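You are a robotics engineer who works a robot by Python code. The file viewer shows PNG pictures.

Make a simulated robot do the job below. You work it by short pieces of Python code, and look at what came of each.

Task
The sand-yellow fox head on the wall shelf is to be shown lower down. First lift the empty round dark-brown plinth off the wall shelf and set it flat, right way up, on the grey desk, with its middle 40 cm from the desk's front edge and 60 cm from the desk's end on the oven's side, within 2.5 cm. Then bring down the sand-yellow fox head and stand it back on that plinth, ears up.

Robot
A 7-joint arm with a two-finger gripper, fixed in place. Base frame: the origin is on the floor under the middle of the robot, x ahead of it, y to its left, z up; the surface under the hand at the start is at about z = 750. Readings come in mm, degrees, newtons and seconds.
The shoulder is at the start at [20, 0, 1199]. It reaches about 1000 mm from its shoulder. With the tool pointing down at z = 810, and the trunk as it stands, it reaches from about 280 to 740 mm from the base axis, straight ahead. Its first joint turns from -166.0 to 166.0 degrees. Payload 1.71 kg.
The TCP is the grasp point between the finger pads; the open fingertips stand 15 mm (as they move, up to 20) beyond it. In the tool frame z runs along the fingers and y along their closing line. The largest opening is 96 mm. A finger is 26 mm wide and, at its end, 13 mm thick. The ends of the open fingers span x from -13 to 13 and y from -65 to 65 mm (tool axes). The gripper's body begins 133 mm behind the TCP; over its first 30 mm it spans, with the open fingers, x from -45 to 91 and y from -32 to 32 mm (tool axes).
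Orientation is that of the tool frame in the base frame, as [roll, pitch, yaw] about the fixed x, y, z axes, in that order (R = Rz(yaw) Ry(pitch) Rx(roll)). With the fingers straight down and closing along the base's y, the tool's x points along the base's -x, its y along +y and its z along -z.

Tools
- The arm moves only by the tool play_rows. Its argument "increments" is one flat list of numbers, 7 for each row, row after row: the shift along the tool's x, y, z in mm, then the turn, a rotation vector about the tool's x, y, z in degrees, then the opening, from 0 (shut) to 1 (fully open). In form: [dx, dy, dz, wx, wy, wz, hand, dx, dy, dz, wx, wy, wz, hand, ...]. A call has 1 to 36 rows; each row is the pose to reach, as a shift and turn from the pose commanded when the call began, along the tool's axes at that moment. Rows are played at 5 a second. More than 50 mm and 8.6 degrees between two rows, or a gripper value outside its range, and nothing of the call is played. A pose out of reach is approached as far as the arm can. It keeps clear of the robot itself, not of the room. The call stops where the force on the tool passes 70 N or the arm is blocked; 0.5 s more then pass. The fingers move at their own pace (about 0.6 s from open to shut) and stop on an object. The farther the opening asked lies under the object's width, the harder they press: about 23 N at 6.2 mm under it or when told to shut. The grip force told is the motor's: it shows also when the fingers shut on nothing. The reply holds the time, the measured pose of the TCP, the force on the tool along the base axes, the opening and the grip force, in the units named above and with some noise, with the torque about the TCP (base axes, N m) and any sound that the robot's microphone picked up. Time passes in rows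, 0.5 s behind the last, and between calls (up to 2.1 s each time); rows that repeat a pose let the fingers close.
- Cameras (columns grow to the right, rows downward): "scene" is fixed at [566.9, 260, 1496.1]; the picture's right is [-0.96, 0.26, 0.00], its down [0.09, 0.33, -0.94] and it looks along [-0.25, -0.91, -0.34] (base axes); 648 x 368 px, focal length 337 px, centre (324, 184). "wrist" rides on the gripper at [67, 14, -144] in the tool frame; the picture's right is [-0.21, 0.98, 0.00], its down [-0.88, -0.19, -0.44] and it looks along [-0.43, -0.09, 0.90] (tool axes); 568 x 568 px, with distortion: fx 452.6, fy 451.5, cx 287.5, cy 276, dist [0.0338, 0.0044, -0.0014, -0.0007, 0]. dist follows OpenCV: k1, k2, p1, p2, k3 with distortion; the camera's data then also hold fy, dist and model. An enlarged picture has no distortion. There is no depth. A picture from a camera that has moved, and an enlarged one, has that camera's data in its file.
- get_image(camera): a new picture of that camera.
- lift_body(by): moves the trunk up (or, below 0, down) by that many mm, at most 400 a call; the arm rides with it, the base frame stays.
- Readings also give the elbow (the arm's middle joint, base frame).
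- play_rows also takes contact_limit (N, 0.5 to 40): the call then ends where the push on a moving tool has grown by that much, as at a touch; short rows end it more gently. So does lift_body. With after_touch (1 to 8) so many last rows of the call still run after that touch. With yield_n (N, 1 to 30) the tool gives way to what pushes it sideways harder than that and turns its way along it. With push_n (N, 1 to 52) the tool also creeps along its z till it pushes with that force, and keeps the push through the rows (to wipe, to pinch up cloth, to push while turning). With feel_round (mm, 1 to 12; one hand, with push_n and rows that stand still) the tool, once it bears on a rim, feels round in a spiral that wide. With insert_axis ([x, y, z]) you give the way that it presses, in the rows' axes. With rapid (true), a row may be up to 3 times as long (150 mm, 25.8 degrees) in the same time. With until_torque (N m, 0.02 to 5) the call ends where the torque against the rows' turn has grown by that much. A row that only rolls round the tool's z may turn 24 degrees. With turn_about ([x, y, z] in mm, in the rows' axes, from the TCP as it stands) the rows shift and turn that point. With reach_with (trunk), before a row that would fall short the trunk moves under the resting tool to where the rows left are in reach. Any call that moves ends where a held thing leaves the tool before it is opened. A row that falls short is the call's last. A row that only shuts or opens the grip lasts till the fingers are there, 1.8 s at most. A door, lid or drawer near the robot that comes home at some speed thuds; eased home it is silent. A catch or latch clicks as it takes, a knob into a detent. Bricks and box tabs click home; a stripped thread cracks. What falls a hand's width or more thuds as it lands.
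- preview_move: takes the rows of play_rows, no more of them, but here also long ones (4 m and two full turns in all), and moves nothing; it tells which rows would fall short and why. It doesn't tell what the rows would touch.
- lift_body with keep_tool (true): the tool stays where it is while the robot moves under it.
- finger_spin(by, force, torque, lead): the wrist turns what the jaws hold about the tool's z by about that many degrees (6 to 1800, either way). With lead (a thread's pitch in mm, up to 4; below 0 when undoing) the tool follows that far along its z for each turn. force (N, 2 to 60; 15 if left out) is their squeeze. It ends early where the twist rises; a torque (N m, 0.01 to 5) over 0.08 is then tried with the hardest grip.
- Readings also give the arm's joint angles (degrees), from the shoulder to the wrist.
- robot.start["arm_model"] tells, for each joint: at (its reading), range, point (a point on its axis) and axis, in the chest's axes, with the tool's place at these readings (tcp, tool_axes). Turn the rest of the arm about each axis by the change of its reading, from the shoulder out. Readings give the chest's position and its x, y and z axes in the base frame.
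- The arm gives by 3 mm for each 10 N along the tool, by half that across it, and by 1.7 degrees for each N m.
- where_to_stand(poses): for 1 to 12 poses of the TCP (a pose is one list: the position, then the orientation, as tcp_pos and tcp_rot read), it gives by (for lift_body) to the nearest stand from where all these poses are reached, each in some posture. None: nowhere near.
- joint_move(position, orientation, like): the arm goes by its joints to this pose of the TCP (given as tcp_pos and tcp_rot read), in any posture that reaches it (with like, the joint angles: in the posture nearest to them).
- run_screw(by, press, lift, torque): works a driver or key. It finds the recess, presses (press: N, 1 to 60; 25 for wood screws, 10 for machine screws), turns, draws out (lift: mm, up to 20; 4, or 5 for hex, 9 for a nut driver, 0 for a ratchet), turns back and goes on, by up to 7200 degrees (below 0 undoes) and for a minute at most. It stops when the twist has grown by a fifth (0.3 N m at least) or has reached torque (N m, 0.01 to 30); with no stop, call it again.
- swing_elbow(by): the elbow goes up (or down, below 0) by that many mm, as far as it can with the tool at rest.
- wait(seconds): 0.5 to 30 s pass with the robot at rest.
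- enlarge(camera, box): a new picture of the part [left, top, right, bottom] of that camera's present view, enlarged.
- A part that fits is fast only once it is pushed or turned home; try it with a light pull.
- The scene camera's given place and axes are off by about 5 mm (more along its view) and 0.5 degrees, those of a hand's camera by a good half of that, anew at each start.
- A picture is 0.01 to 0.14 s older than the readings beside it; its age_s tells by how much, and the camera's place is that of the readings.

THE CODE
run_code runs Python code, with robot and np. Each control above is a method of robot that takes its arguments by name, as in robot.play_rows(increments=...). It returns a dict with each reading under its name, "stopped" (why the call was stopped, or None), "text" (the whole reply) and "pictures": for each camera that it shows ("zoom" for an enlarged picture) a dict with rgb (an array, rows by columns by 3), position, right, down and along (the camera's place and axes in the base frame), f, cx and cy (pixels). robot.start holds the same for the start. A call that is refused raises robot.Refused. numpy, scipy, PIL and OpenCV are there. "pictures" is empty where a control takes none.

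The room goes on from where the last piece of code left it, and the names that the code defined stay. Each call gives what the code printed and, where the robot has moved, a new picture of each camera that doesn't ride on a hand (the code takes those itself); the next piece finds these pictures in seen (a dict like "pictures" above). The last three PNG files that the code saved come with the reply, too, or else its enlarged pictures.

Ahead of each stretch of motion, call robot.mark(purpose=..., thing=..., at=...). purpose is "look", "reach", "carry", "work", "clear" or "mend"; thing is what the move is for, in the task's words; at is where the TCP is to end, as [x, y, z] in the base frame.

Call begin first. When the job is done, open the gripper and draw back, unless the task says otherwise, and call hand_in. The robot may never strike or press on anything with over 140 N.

Request:
begin()

```text
The code runs in /workdir/runs/start0.
t: 0.0
tcp_pos: [87.8, -428.2, 1487.0]
tcp_rot: [-179.8, -0.1, -180.0]
ft_force: [0.7, 0.1, 0.4]
wrist_torque: [-0.04, -0.01, 0.01]
finger_gap: 96.0
grip_force: 0.1
joint angles: [86.0, 13.8, 1.9, 53.6, 0.5, 112.4, -83.9]
elbow: [30.5, -132.5, 1582.7]
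trunk travel left (down, up): [-279.0, 107.0]
chest position: [19.9, -0.3, 1199.1]
chest axes: [[0.9999, 0.0002, -0.0165], [-0.0002, 1.0, 0.0001], [0.0165, -0.0001, 0.9999]]
at 0 s; pictures: scene
```

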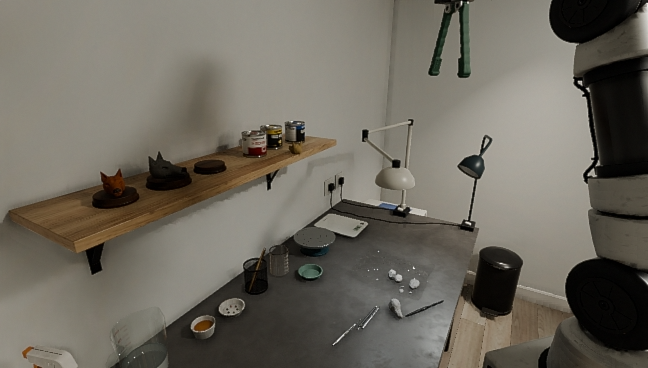

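```python
from PIL import Image
import json
print({k:(v if k!='pictures' else None) for k,v in robot.start.items()})
def save(p,name,scale=1):
    im=Image.fromarray(p['rgb'])
    if scale!=1: im=im.resize((int(im.width*scale),int(im.height*scale)),Image.LANCZOS)
    im.save(name)
s=robot.get_image(camera='scene'); S=s['pictures']['scene']
print({k:v for k,v in S.items() if k!='rgb'})
save(S,'s.png',2.5)
w=robot.get_image(camera='wrist'); W0=w['pictures']['wrist']
print({k:v for k,v in W0.items() if k!='rgb'})
save(W0,'w.png',1.5)
z=robot.enlarge(camera='scene',box=[180,100,350,200]); Z=z['pictures']['zoom']
print({k:v for k,v in Z.items() if k!='rgb'},Z['rgb'].shape)
save(Z,'z.png')
```

```text
{'stopped': None, 'text': 't: 0.0\ntcp_pos: [87.8, -428.2, 1487.0]\ntcp_rot: [-179.8, -0.1, -180.0]\nft_force: [0.7, 0.1, 0.4]\nwrist_torque: [-0.04, -0.01, 0.01]\nfinger_gap: 96.0\ngrip_force: 0.1\njoint angles: [86.0, 13.8, 1.9, 53.6, 0.5, 112.4, -83.9]\nelbow: [30.5, -132.5, 1582.7]\ntrunk travel left (down, up): [-279.0, 107.0]\nchest position: [19.9, -0.3, 1199.1]\nchest axes: [[0.9999, 0.0002, -0.0165], [-0.0002, 1.0, 0.0001], [0.0165, -0.0001, 0.9999]]', 't': 0.0, 'tcp_pos': [87.8, -428.2, 1487.0], 'tcp_rot': [-179.8, -0.1, -180.0], 'ft_force': [0.7, 0.1, 0.4], 'wrist_torque': [-0.04, -0.01, 0.01], 'finger_gap': 96.0, 'grip_force': 0.1, 'joint angles': [86.0, 13.8, 1.9, 53.6, 0.5, 112.4, -83.9], 'elbow': [30.5, -132.5, 1582.7], 'trunk travel left (down, up)': [-279.0, 107.0], 'chest position': [19.9, -0.3, 1199.1], 'chest axes': [[0.9999, 0.0002, -0.0165], [-0.0002, 1.0, 0.0001], [0.0165, -0.0001, 0.9999]], 'pictures': None, 'arm_model': {'at': [85.97, 13.77, 1.85, 53.58, 0.51, 112.4, -83.95], 'range': [[-164.0, 164.0], [-84.0, 118.0], [-147.0, 147.0], [2.0, 147.0], [-164.0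, 164.0], [-115.0, 115.0], [-172.0, 172.0]], 'point': [[3.0, 0.1, -168.9], [0.3, 0.1, 0.5], [0.3, -28.5, 117.8], [4.6, -132.6, 382.4], [11.3, -217.1, 459.7], [30.7, -427.8, 548.5], [33.0, -428.0, 478.5]], 'axis': [[0.0165, -0.0001, -0.9999], [0.9974, 0.0702, 0.0164], [0.0007, -0.2373, 0.9714], [0.9945, 0.1015, 0.0241], [0.0844, -0.9183, 0.3868], [0.994, 0.1049, 0.0323], [0.0327, -0.0029, -0.9995]], 'slides': [False, False, False, False, False, False, False], 'tcp': [39.1, -428.5, 291.6], 'tool_axes': [[-0.9995, 0.0005, -0.0327], [0.0006, 1.0, -0.0029], [0.0327, -0.0029, -0.9995]]}}
{'position': array([ 566.9,  260. , 1496.1]), 'right': array([-0.9647,  0.2634,  0.    ]), 'down': array([ 0.0895,  0.328 , -0.9404]), 'along': array([-0.2477, -0.9072, -0.34  ]), 'f': 337.3, 'cx': 324.0, 'cy': 184.0, 'age_s': 0.057}
{'position': array([  21.6, -413.2, 1632.3]), 'right': array([ 0.2061,  0.9786, -0.0033]), 'down': array([ 0.8763, -0.183 ,  0.4456]), 'along': array([ 0.4355, -0.0947, -0.8952]), 'f': 452.6, 'cx': 287.5, 'cy': 276.0, 'fy': 451.5, 'dist': array([ 0.0338,  0.0044, -0.0014, -0.0007,  0.    ]), 'model': 'radial', 'age_s': 0.027}
{'position': array([ 566.9,  260. , 1496.1]), 'right': array([-0.9647,  0.2634,  0.    ]), 'down': array([ 0.0895,  0.328 , -0.9404]), 'along': array([-0.2477, -0.9072, -0.34  ]), 'f': 1241.3, 'cx': 541.1, 'cy': 309.1, 'age_s': 0.057} (368, 648, 3)
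at 0 s; pictures: s.png, w.png, z.png
```

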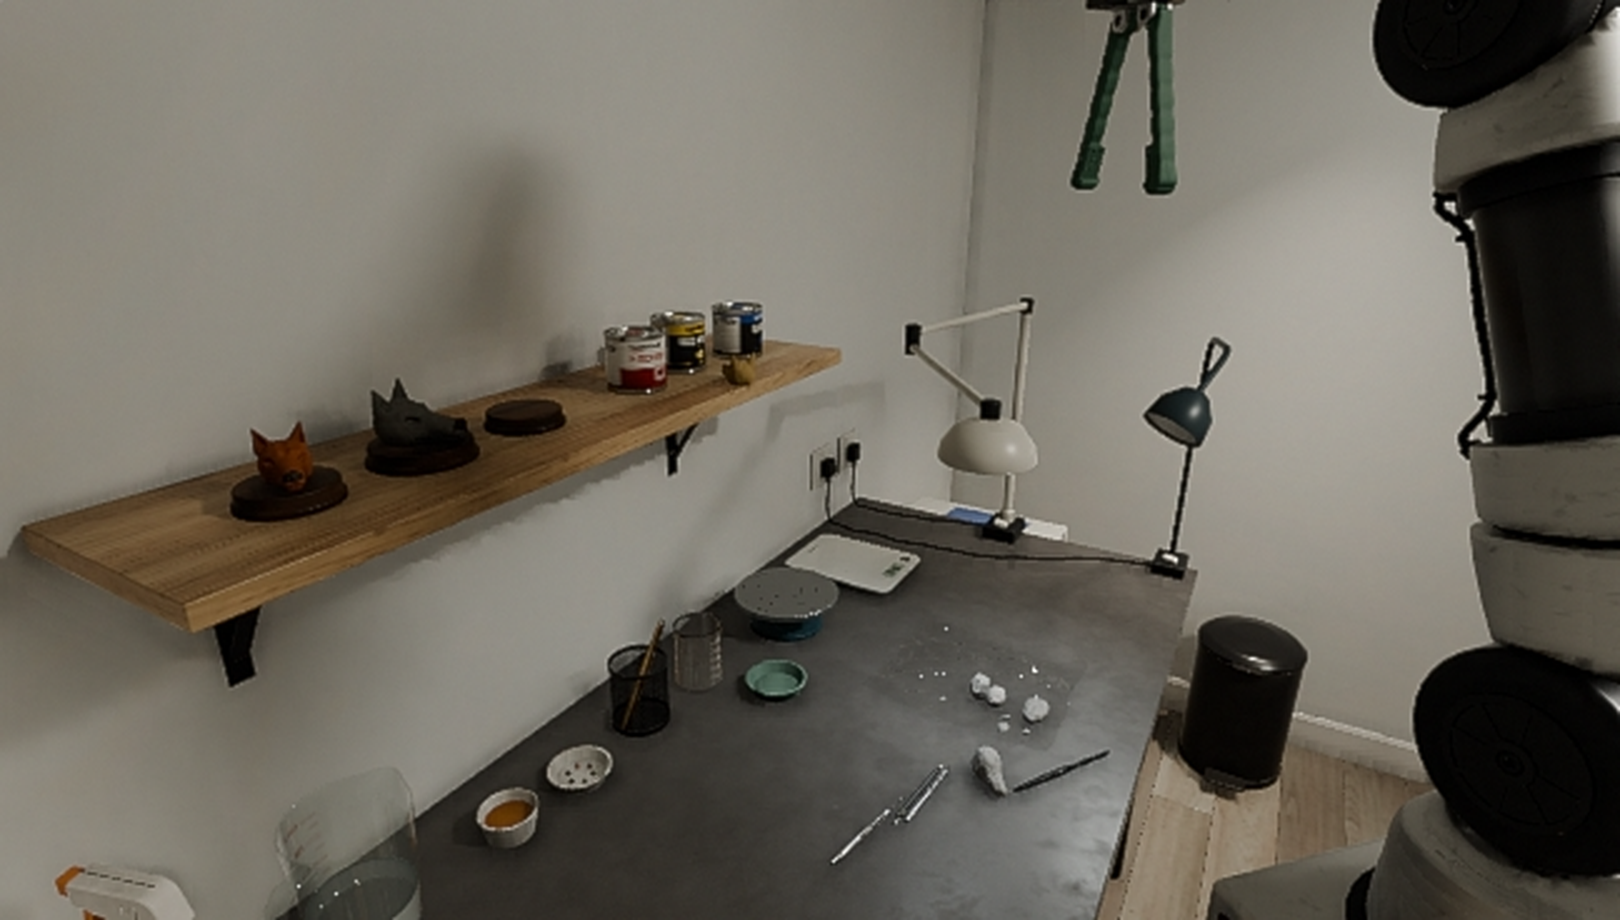

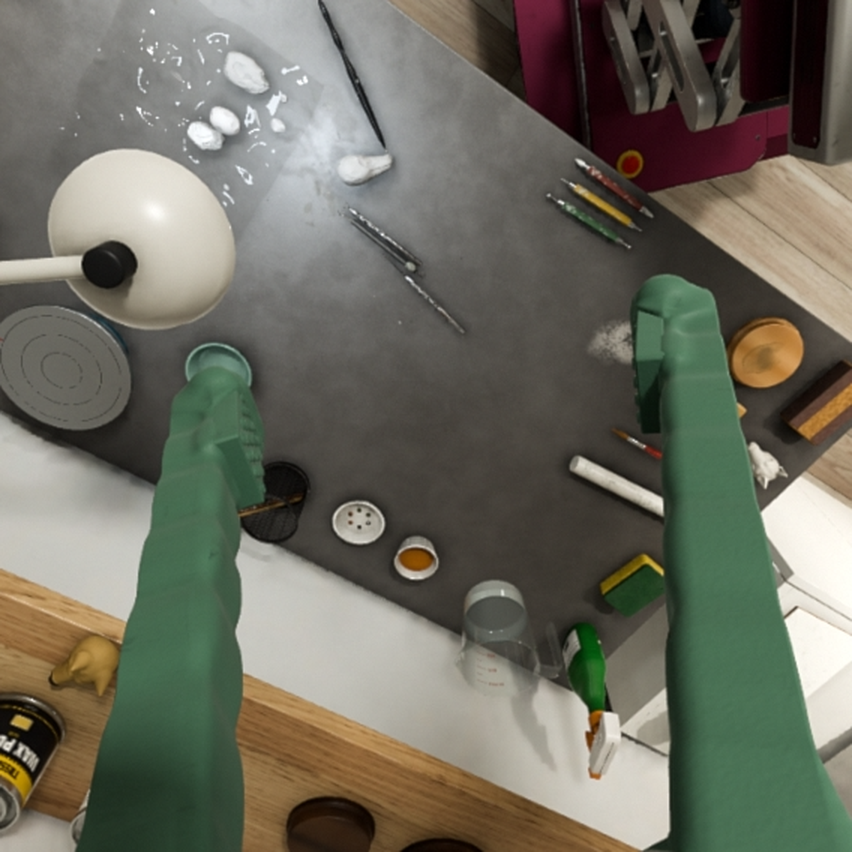

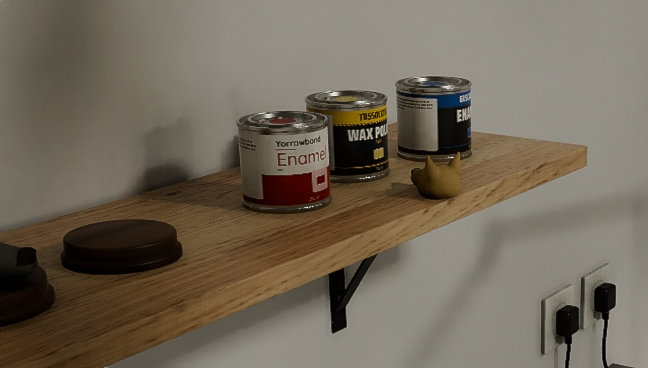

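```python
import cv2
from scipy.spatial.transform import Rotation as Rot
np.set_printoptions(precision=1,suppress=True)
def ray(p,u,v):
    if p.get('dist') is not None and np.any(p['dist']):
        K=np.array([[p['f'],0,p['cx']],[0,p.get('fy',p['f']),p['cy']],[0,0,1]])
        x,y=cv2.undistortPoints(np.array([[[u,v]]],float),K,np.array(p['dist'],float))[0,0]
    else:
        x=(u-p['cx'])/p['f']; y=(v-p['cy'])/p.get('fy',p['f'])
    d=np.array(p['along'])+x*np.array(p['right'])+y*np.array(p['down'])
    return np.array(p['position'],float),d/np.linalg.norm(d)
def onz(p,u,v,z):
    o,d=ray(p,u,v); return o+d*(z-o[2])/d[2]
def proj(p,X):
    X=np.atleast_2d(np.array(X,float))-p['position']
    c=np.stack([X@p['right'],X@p['down'],X@p['along']],1)
    K=np.array([[p['f'],0,p['cx']],[0,p.get('fy',p['f']),p['cy']],[0,0,1]])
    d=np.array(p['dist'],float) if p.get('dist') is not None else np.zeros(5)
    return cv2.projectPoints(c,np.zeros(3),np.zeros(3),K,d)[0][:,0]
def tri(*obs):
    A=np.zeros((3,3));b=np.zeros(3);rs=[]
    for p,u,v in obs:
        o,d=ray(p,u,v);M=np.eye(3)-np.outer(d,d);A+=M;b+=M@o;rs.append((o,M))
    X=np.linalg.solve(A,b)
    return X,[round(float(np.linalg.norm(M@(X-o))),1) for o,M in rs]
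def zoom(cam,box,name,scale=1):
    p=robot.enlarge(camera=cam,box=box)['pictures']['zoom']; save(p,name,scale); 
    print(name,p['rgb'].shape,{k:v for k,v in p.items() if k in('f','fy','cx','cy','dist')}); return p
Zsf=zoom('scene',[270,133,324,164],'a.png',2)
Zsp=zoom('scene',[183,150,237,181],'b.png',2)
Zwf=zoom('wrist',[10,395,110,495],'c.png',1.5)
```

```text
a.png (368, 648, 3) {'f': 4004.3, 'cx': 644.5, 'cy': 605.4}
b.png (368, 648, 3) {'f': 4004.3, 'cx': 1677.3, 'cy': 403.6}
c.png (568, 568, 3) {'f': 2589.7, 'cx': 1566.4, 'cy': -674.0}
at 0 s; pictures: a.png, b.png, c.png
```

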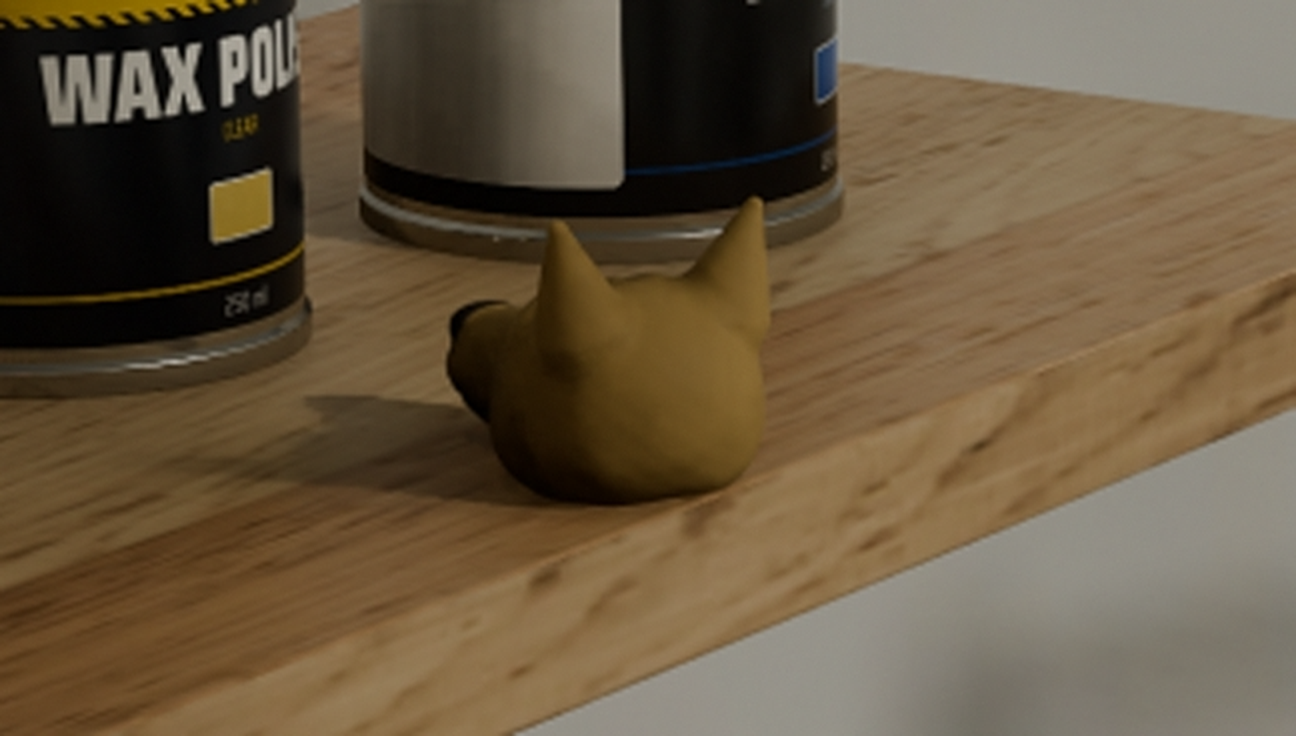

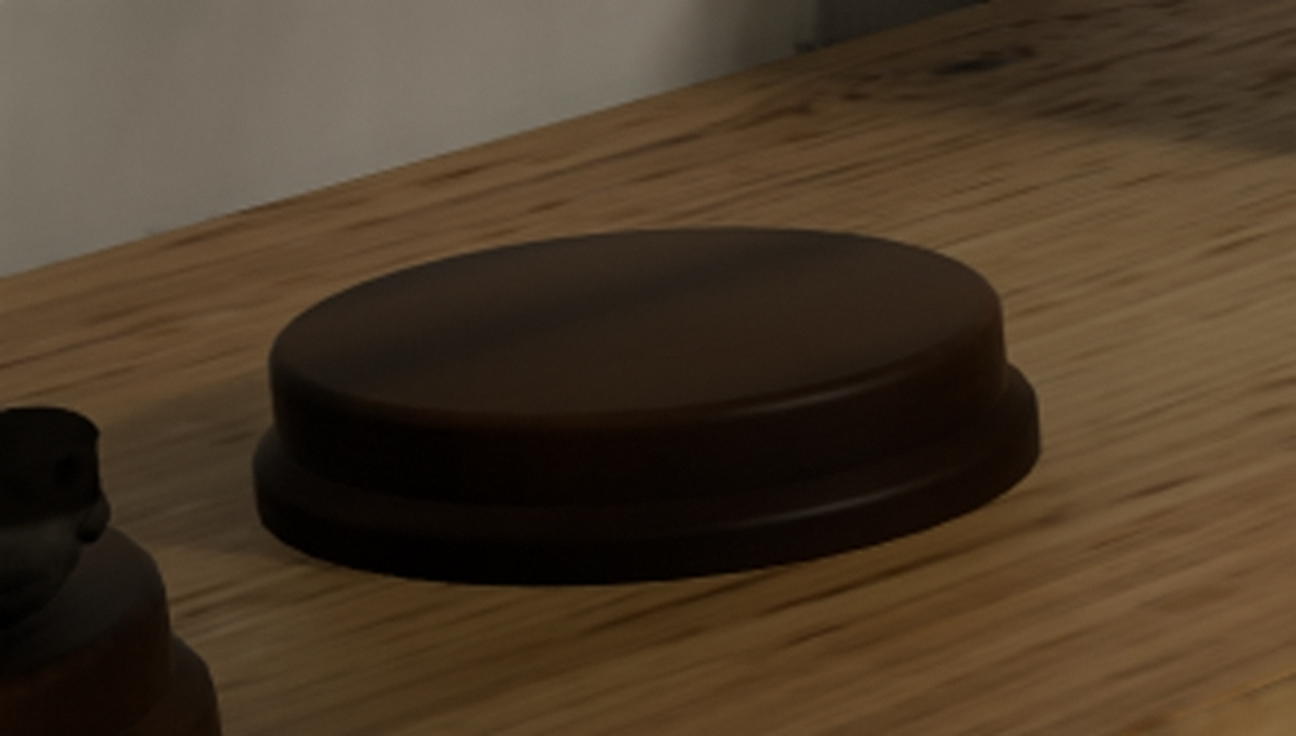

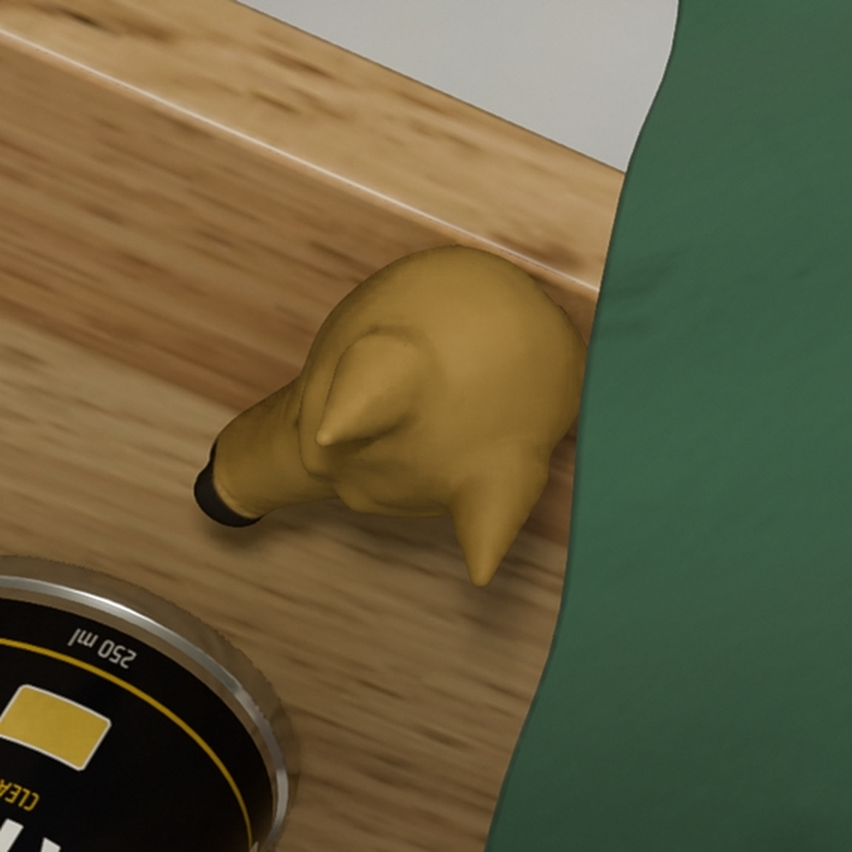

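```python
print(tri((Zsf,557/2,222/2),(Zwf,481/1.5,583/1.5)))
print(tri((Zsf,755/2,198/2),(Zwf,323/1.5,441/1.5)))
Zwp=zoom('wrist',[170,478,270,568],'a.png',1.5)
Zwe=zoom('wrist',[368,180,568,380],'b.png',1.5)
Zwe2=zoom('wrist',[330,330,568,568],'c.png',1.5)
```

```text
(array([ 388.1, -750. , 1261.3]), [2.5, 2.5])
(array([ 359.8, -760.1, 1260.6]), [2.4, 2.4])
a.png (568, 568, 3) {'f': 2587.6, 'cx': 665.8, 'cy': -1090.9}
b.png (568, 568, 3) {'f': 1285.3, 'cx': -223.7, 'cy': 272.3}
c.png (568, 568, 3) {'f': 1091.5, 'cx': -100.9, 'cy': -129.7}
at 0 s; pictures: a.png, b.png, c.png
```

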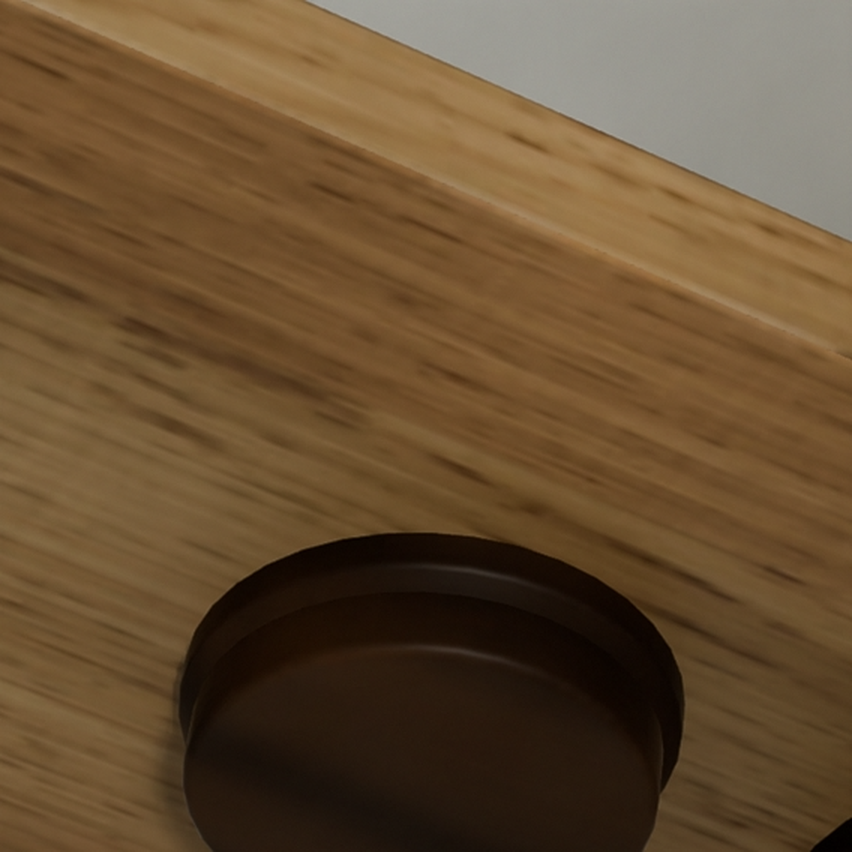

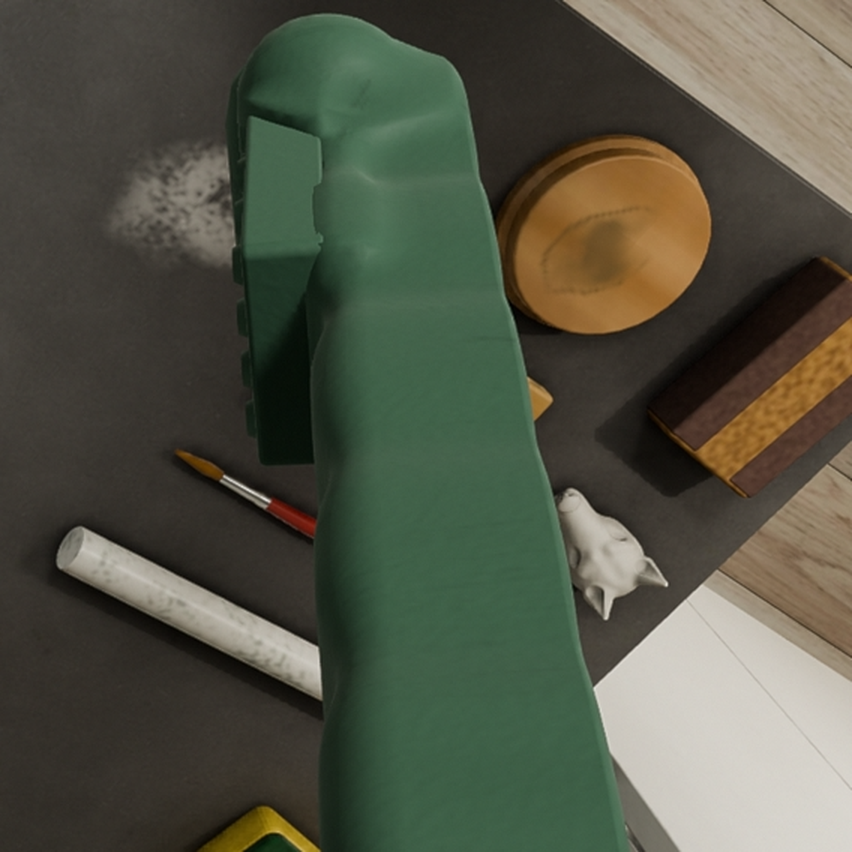

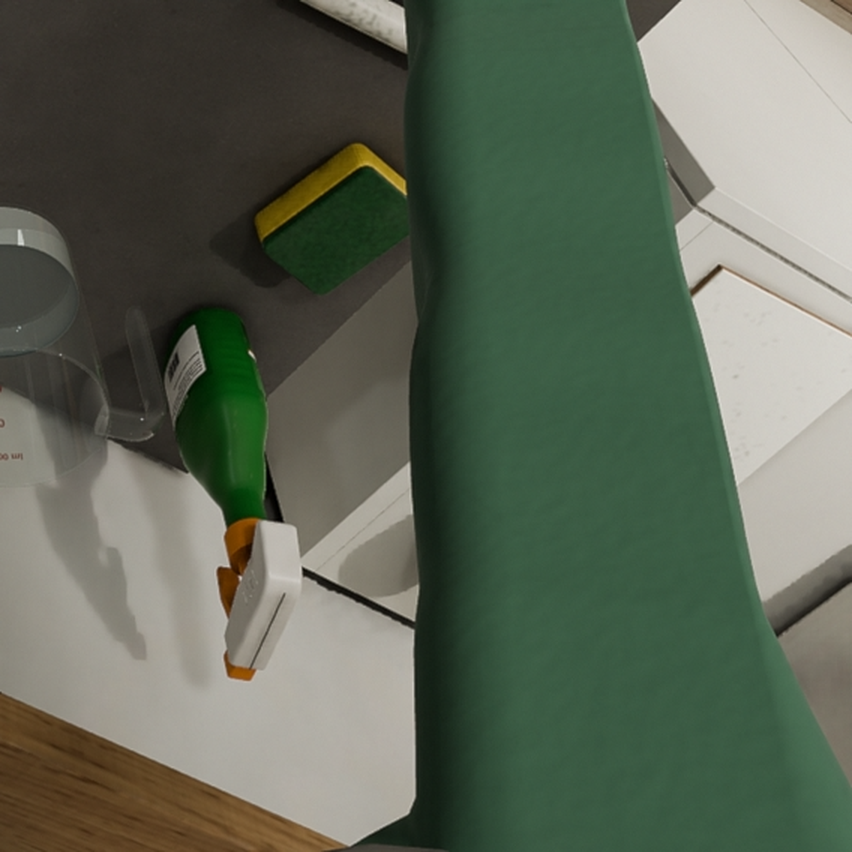

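```python
Zs1=zoom('scene',[330,170,480,255],'a.png',2)
Zw3=zoom('wrist',[470,300,568,568],'b.png',1.5)
Zs2=zoom('scene',[0,260,190,368],'c.png',2)
```

```text
a.png (368, 648, 3) {'f': 1457.2, 'cx': -25.9, 'cy': 60.9}
b.png (568, 568, 3) {'f': 974.1, 'cx': -56.6, 'cy': -51.6}
c.png (368, 648, 3) {'f': 1149.4, 'cx': 1104.0, 'cy': -259.0}
at 0 s; pictures: a.png, b.png, c.png
```

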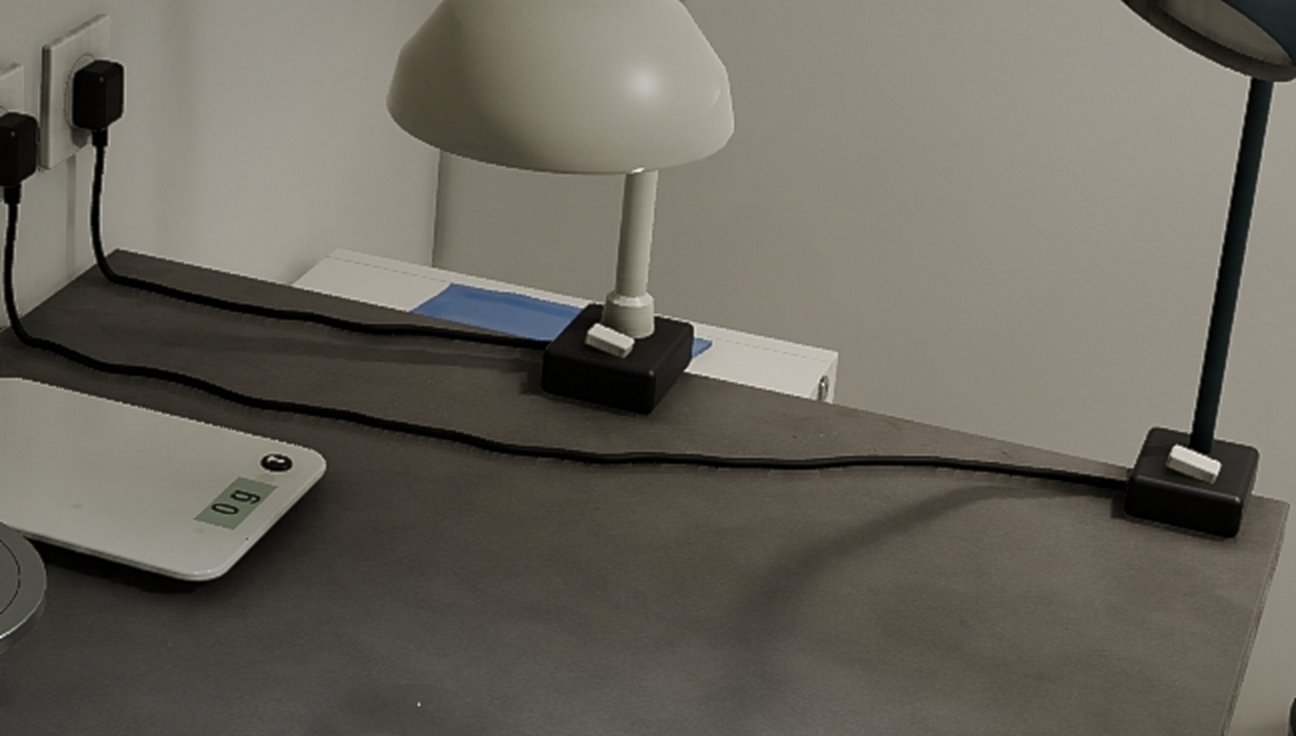

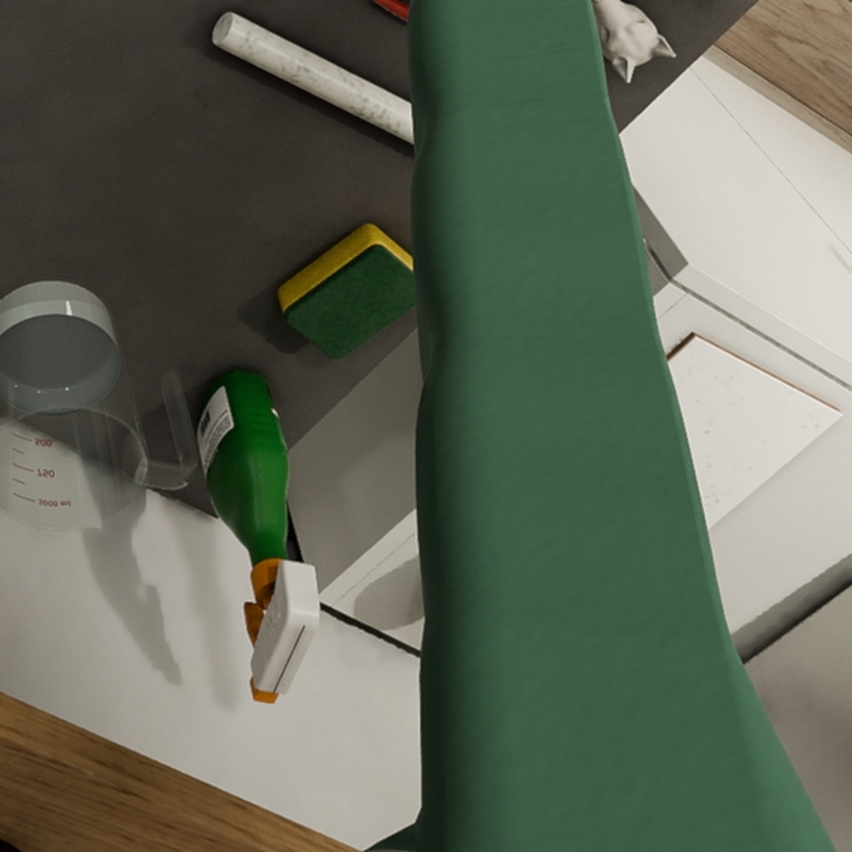

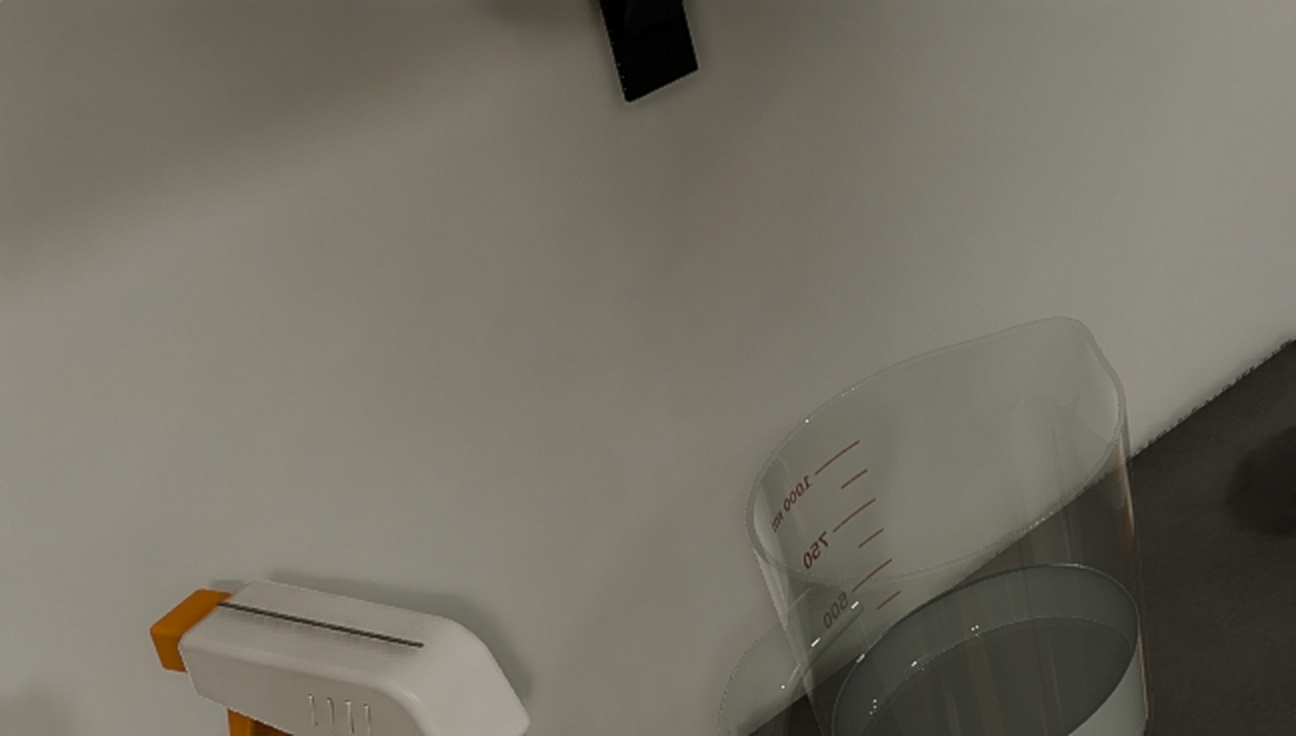

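```python
Zs3=zoom('scene',[320,265,470,350],'a.png',2)
Zw4=zoom('wrist',[120,0,360,240],'b.png',2)
Zw5=zoom('wrist',[488,470,568,550],'c.png',1)
```

```text
a.png (368, 648, 3) {'f': 1457.2, 'cx': 17.3, 'cy': -349.5}
b.png (568, 568, 3) {'f': 1075.8, 'cx': 395.7, 'cy': 650.1}
c.png (568, 568, 3) {'f': 3258.6, 'cx': -1418.7, 'cy': -1377.8}
at 0 s; pictures: a.png, b.png, c.png
```

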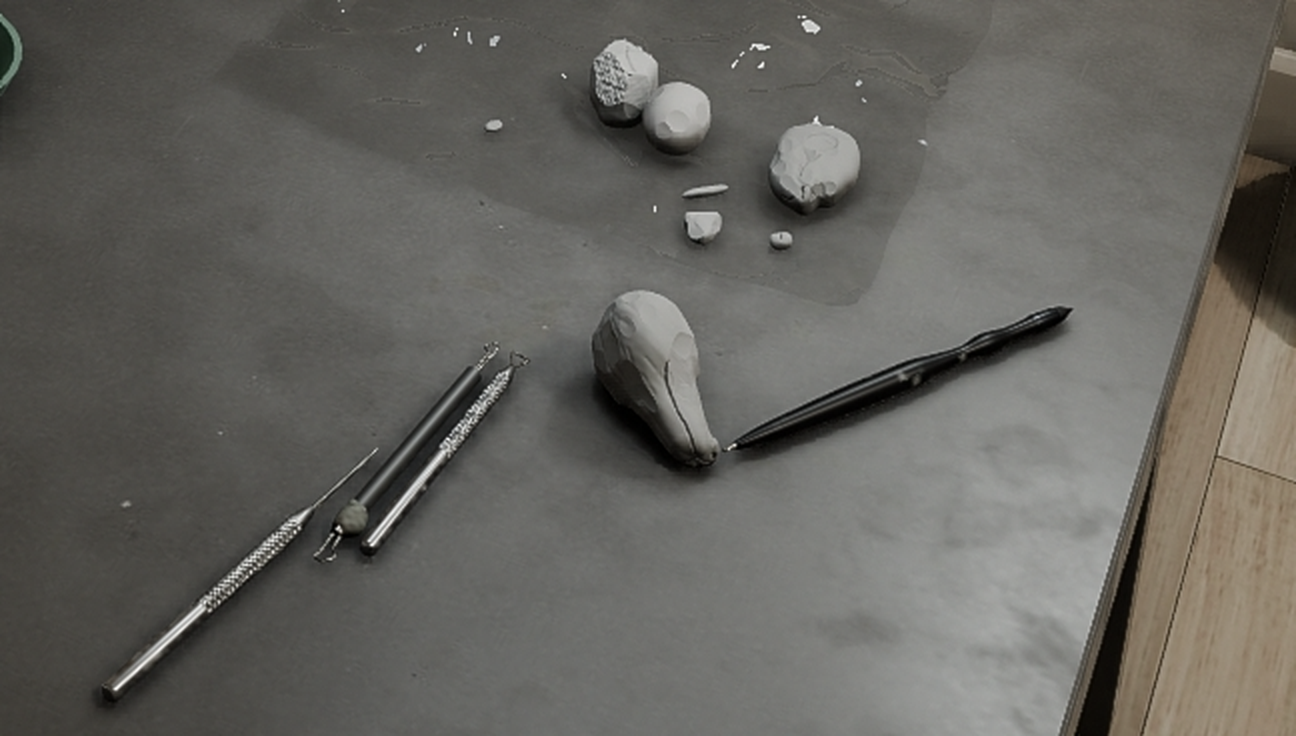

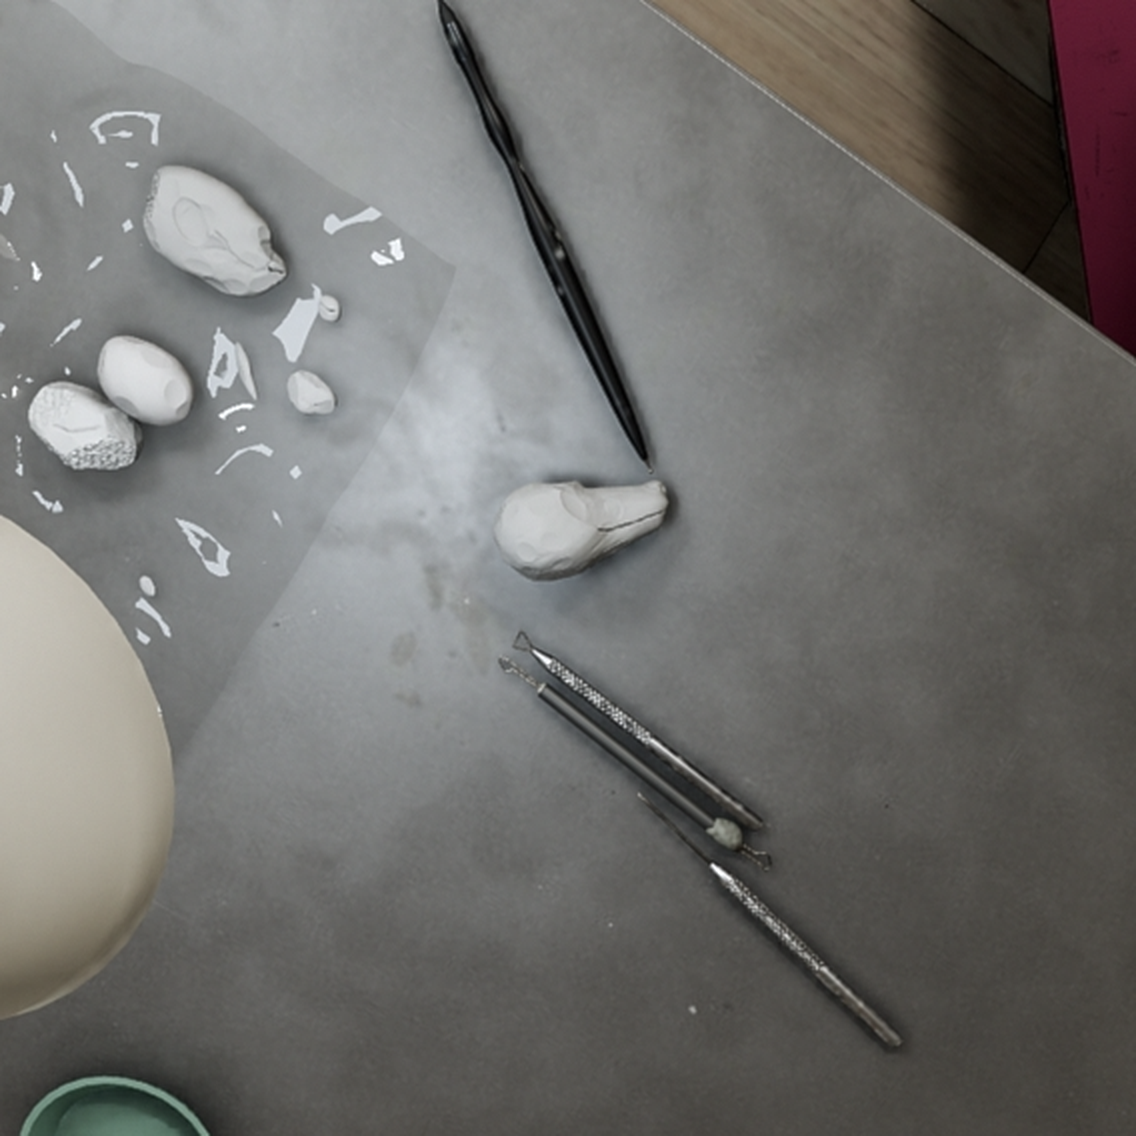

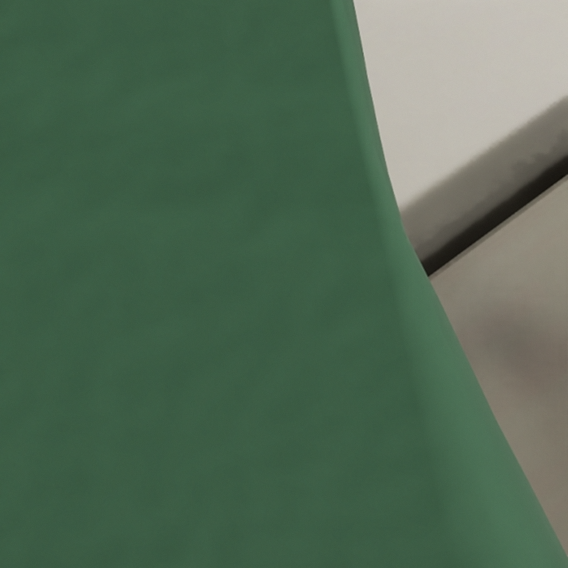

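```python
pairs=[((126,504),(693,1010)),((221,432),(610,925)),((856,303),(456,267)),((1071,309),(441,2)),((415,675),(886,805)),((545,327),(467,600)),((482,203),(277,624))]
for a,b in pairs:
    print(tri((Zs3,a[0]/2,a[1]/2),(Zw4,b[0]/2,b[1]/2)), onz(Zs3,a[0]/2,a[1]/2,750),onz(Zw4,b[0]/2,b[1]/2,750))
print('front edge wrist')
F=[onz(Zw4,646/2,0,750),onz(Zw4,1136/2,362/2,750),onz(Zwe,562/1.5,0,750),onz(Zwe,852/1.5,218/1.5,750)]
for f in F: print(f)
print('front edge scene')
for q in [onz(Zs3,1060/2,736/2,750),onz(Zs3,1282/2,0,750),onz(Zs1,1288/2,503/2,750)]: print(q)
print('far back corner',onz(Zs1,118/2,250/2,750))
print('end')
E=[onz(Zwe,852/1.5,441/1.5,750),onz(Zwe,595/1.5,686/1.5,750),onz(Zwe2,410/1.5,262/1.5,750),onz(Zwe2,270/1.5,394/1.5,750)]
for e in E: print(e)
print('back',onz(Zwe2,186/1.5,472/1.5,750),onz(W0,150/1.5,484/1.5,750))
for z in (1210,1215,1220,1225):
    print(z,'shelf edge', onz(Zwf,0,33/1.5,z),onz(Zwf,598/1.5,290/1.5,z),onz(Zwp,20/1.5,0,z),onz(Zwp,852/1.5,357/1.5,z), onz(Zsf,1296/2,272/2,z),onz(Zsf,100/2,725/2,z),onz(S,187/2.5,603/2.5,z))
```

```text
(array([ 313.6, -523.7,  743.5]), [6.3, 6.3]) [ 320.  -522.3  750. ] [ 306.  -519.2  750. ]
(array([ 269.4, -549.7,  743.1]), [6.1, 6.1]) [ 276.2 -547.6  750. ] [ 262.3 -545.   750. ]
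(array([  13.1, -544. ,  751.3]), [6.7, 6.7]) [  17.1 -550.1  750. ] [   7.7 -540.   750. ]
(array([ -70.2, -526.6,  745. ]), [6.3, 6.3]) [ -60.9 -525.2  750. ] [ -74.5 -522.1  750. ]
(array([ 243.6, -425.5,  742.9]), [6.6, 6.6]) [ 251.2 -424.   750. ] [ 236.3 -421.6  750. ]
(array([ 129.1, -573.8,  741. ]), [6.5, 6.5]) [ 138.7 -569.   750. ] [ 122.8 -568.2  750. ]
(array([ 122.2, -650.9,  740.6]), [6.2, 6.2]) [ 131.7 -644.8  750. ] [ 116.1 -644.5  750. ]
front edge wrist
[ -60.2 -451.3  750. ]
[  91.5 -298.4  750. ]
[329.4 -57.4 750. ]
[467.7  80.  750. ]
front edge scene
[  62.4 -346.7  750. ]
[-276.3 -684.3  750. ]
[-528.  -937.6  750. ]
far back corner [  -20.  -1456.6   750. ]
end
[594.   87.6 750. ]
[722.2 -41.  750. ]
[ 879.3 -196.3  750. ]
[ 985.  -303.7  750. ]
back [1052.4 -373.1  750. ] [ 480.4 -950.3  750. ]
1210 shelf edge [ 319.9 -814.9 1210. ] [ 382.4 -752.  1210. ] [ 471.7 -663.4 1210. ] [ 578.  -556.2 1210. ] [ 244.4 -917.2 1210. ] [ 455.8 -716.9 1210. ] [ 842.  -339.3 1210. ]
1215 shelf edge [ 316.4 -810.2 1215. ] [ 378.1 -748.  1215. ] [ 466.3 -660.4 1215. ] [ 571.4 -554.6 1215. ] [ 250.  -896.7 1215. ] [ 457.7 -699.9 1215. ] [ 837.2 -328.8 1215. ]
1220 shelf edge [ 312.8 -805.4 1220. ] [ 373.9 -744.  1220. ] [ 461.  -657.5 1220. ] [ 564.8 -552.9 1220. ] [ 255.6 -876.1 1220. ] [ 459.7 -682.8 1220. ] [ 832.3 -318.3 1220. ]
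1225 shelf edge [ 309.3 -800.7 1225. ] [ 369.6 -740.  1225. ] [ 455.7 -654.5 1225. ] [ 558.2 -551.2 1225. ] [ 261.3 -855.5 1225. ] [ 461.6 -665.7 1225. ] [ 827.5 -307.8 1225. ]
at 0 s; pictures: none, as the robot has not moved
```

```python
Zsg=zoom('scene',[400,35,500,85],'a.png',2)
Zwg1=zoom('wrist',[80,230,200,350],'b.png',1.5)
Zwg2=zoom('wrist',[395,175,515,295],'c.png',1.5)
```

```text
a.png (368, 648, 3) {'f': 2185.9, 'cx': -492.5, 'cy': 987.5}
b.png (568, 568, 3) {'f': 2141.4, 'cx': 977.2, 'cy': 217.4}
c.png (568, 568, 3) {'f': 2144.4, 'cx': -504.6, 'cy': 477.5}
at 0 s; pictures: a.png, b.png, c.png
```

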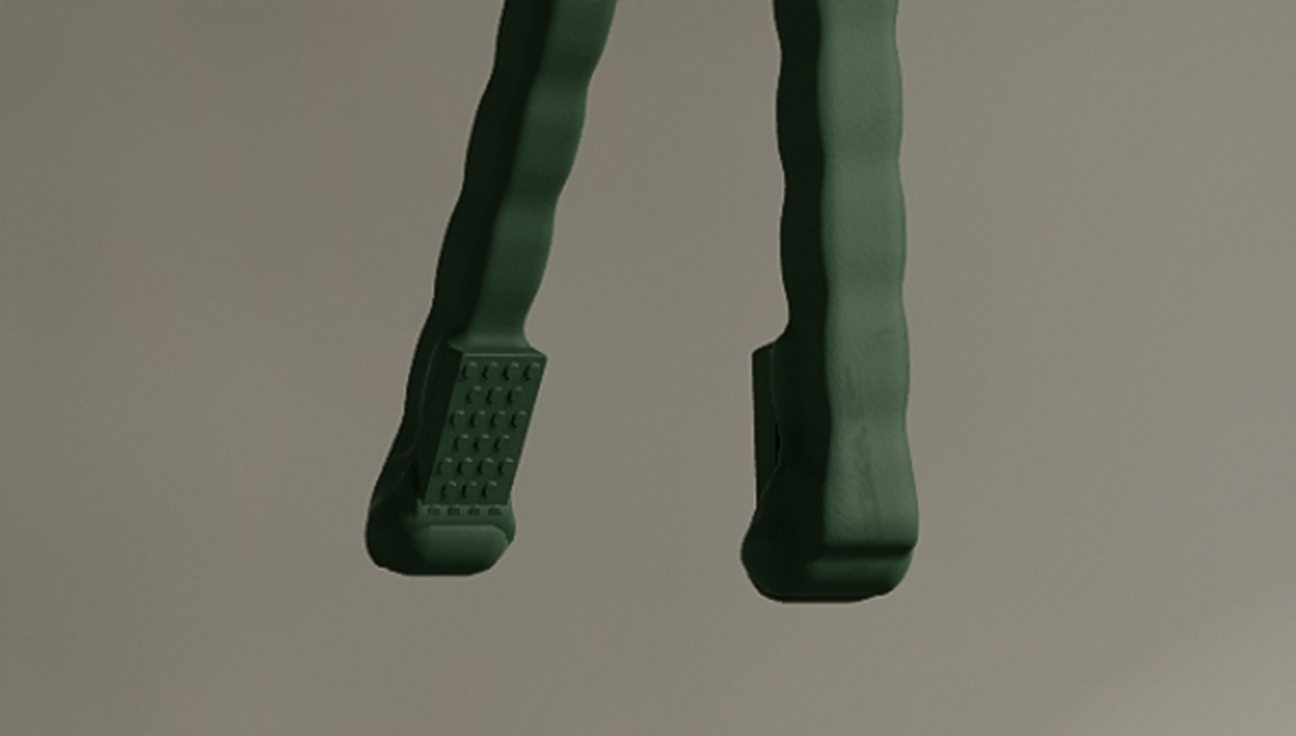

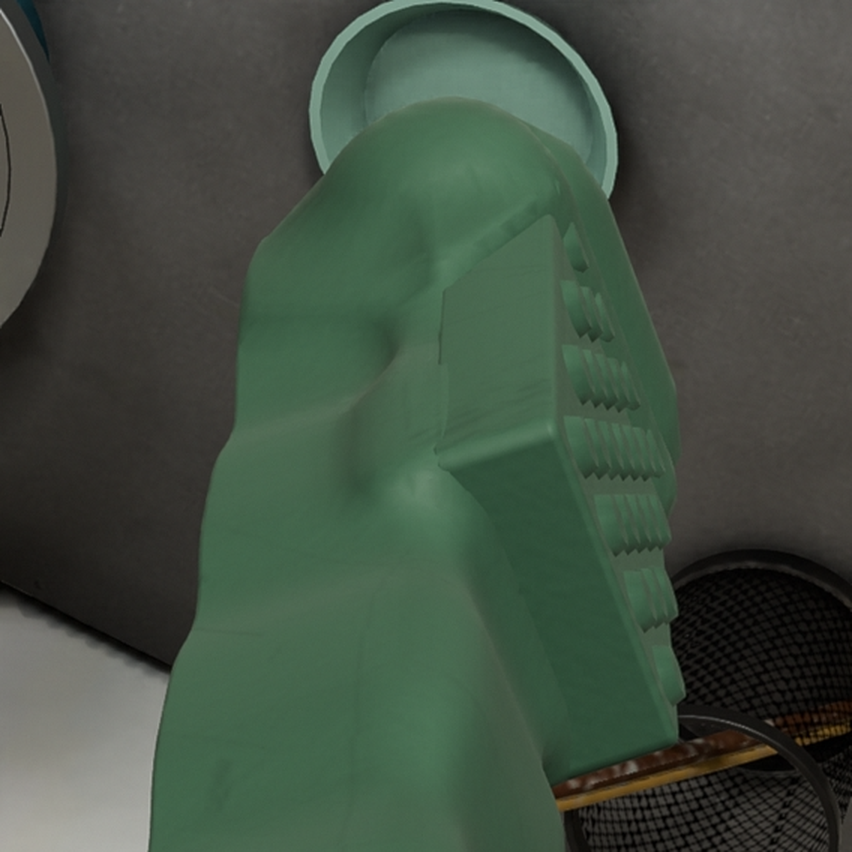

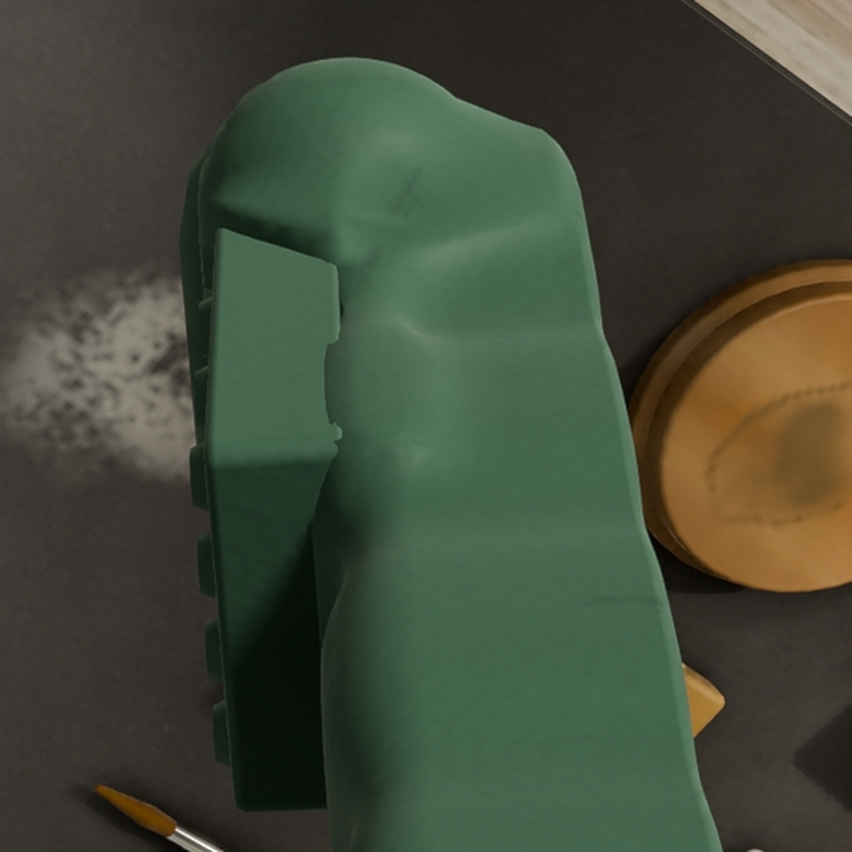

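```python
from scipy.optimize import least_squares
def circfit(P):
    P=np.array(P)[:,:2]
    r=least_squares(lambda c:np.linalg.norm(P-c[:2],axis=1)-c[2],[*P.mean(0),40]); return r.x,np.abs(r.fun).max().round(2)
sb=[(262,520),(300,549),(400,575),(550,585),(700,577),(850,549),(950,516),(1020,475),(1040,445)]
st=[(270,358),(300,315),(400,270),(550,238),(700,227),(850,232),(950,256),(1000,298),(930,352),(800,392),(600,418),(450,416),(330,396)]
wb=[(186,655),(210,608),(260,568),(330,542),(420,532),(510,544),(590,576),(650,625),(680,680)]
wt=[(186,770),(225,702),(300,662),(420,648),(530,668),(620,718),(658,790),(645,850),(203,850)]
for z in (1215,1220,1225):
    print(z,circfit([onz(Zsp,u/2,v/2,z) for u,v in sb]),circfit([onz(Zwp,u/1.5,v/1.5,z) for u,v in wb]))
    for h in (16,18,20,22): print('   ',h,circfit([onz(Zsp,u/2,v/2,z+h) for u,v in st]),circfit([onz(Zwp,u/1.5,v/1.5,z+h) for u,v in wt]))
def Rt(az,tilt,roll=0):
    # tool z points to azimuth az, tilt deg below horizontal; tool x (camera side) up/outward for roll=0
    a,t=np.radians(az),np.radians(tilt)
    z=np.array([np.cos(a)*np.cos(t),np.sin(a)*np.cos(t),-np.sin(t)])
    x=np.array([np.cos(a)*np.sin(t),np.sin(a)*np.sin(t),np.cos(t)])
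    return Rot.from_matrix(np.stack([x,np.cross(z,x),z],1))*Rot.from_rotvec([0,0,np.radians(roll)])
def eul(R): return [float(v) for v in R.as_euler('xyz',degrees=True)]
print(Rot.from_euler('xyz',robot.start['tcp_rot'],degrees=True).as_matrix())
for t in (40,45,50,55,60,65,70):
    print(t,robot.where_to_stand(poses=[[630,-630,1240]+eul(Rt(-45,t))])['text'])
```

```text
1215 (array([ 635.7, -685.1,   43.2]), np.float64(0.58)) (array([ 641.1, -644.3,   42.6]), np.float64(0.22))
    16 (array([ 636.4, -693.4,   40.2]), np.float64(0.77)) (array([ 644.1, -644.8,   40.1]), np.float64(0.63))
    18 (array([ 635.9, -686.2,   39.9]), np.float64(0.76)) (array([ 641. , -643.7,   39.9]), np.float64(0.63))
    20 (array([ 635.4, -679. ,   39.6]), np.float64(0.76)) (array([ 637.9, -642.5,   39.7]), np.float64(0.62))
    22 (array([ 634.9, -671.9,   39.3]), np.float64(0.75)) (array([ 634.8, -641.3,   39.5]), np.float64(0.62))
1220 (array([ 634.4, -668.3,   42.5]), np.float64(0.57)) (array([ 633.7, -641.5,   42.1]), np.float64(0.22))
    16 (array([ 635.1, -675.4,   39.5]), np.float64(0.76)) (array([ 636.4, -641.9,   39.6]), np.float64(0.62))
    18 (array([ 634.6, -668.3,   39.2]), np.float64(0.75)) (array([ 633.3, -640.8,   39.4]), np.float64(0.62))
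    20 (array([ 634.1, -661.1,   38.9]), np.float64(0.74)) (array([ 630.2, -639.6,   39.2]), np.float64(0.61))
    22 (array([ 633.5, -653.9,   38.6]), np.float64(0.74)) (array([ 627.1, -638.5,   39. ]), np.float64(0.61))
1225 (array([ 633.2, -651.5,   41.7]), np.float64(0.56)) (array([ 626.3, -638.7,   41.6]), np.float64(0.22))
    16 (array([ 633.8, -657.5,   38.7]), np.float64(0.74)) (array([ 628.6, -639. ,   39.1]), np.float64(0.61))
    18 (array([ 633.3, -650.3,   38.4]), np.float64(0.74)) (array([ 625.5, -637.9,   38.9]), np.float64(0.61))
    20 (array([ 632.8, -643.1,   38.1]), np.float64(0.73)) (array([ 622.4, -636.7,   38.7]), np.float64(0.61))
    22 (array([ 632.2, -635.9,   37.8]), np.float64(0.72)) (array([ 619.3, -635.6,   38.5]), np.float64(0.6))
[[-1. -0. -0.]
 [-0.  1. -0.]
 [ 0. -0. -1.]]
40 by: 100.0
45 by: 100.0
50 by: None
55 by: None
60 by: None
65 by: None
70 by: None
at 0 s; pictures: scene
```

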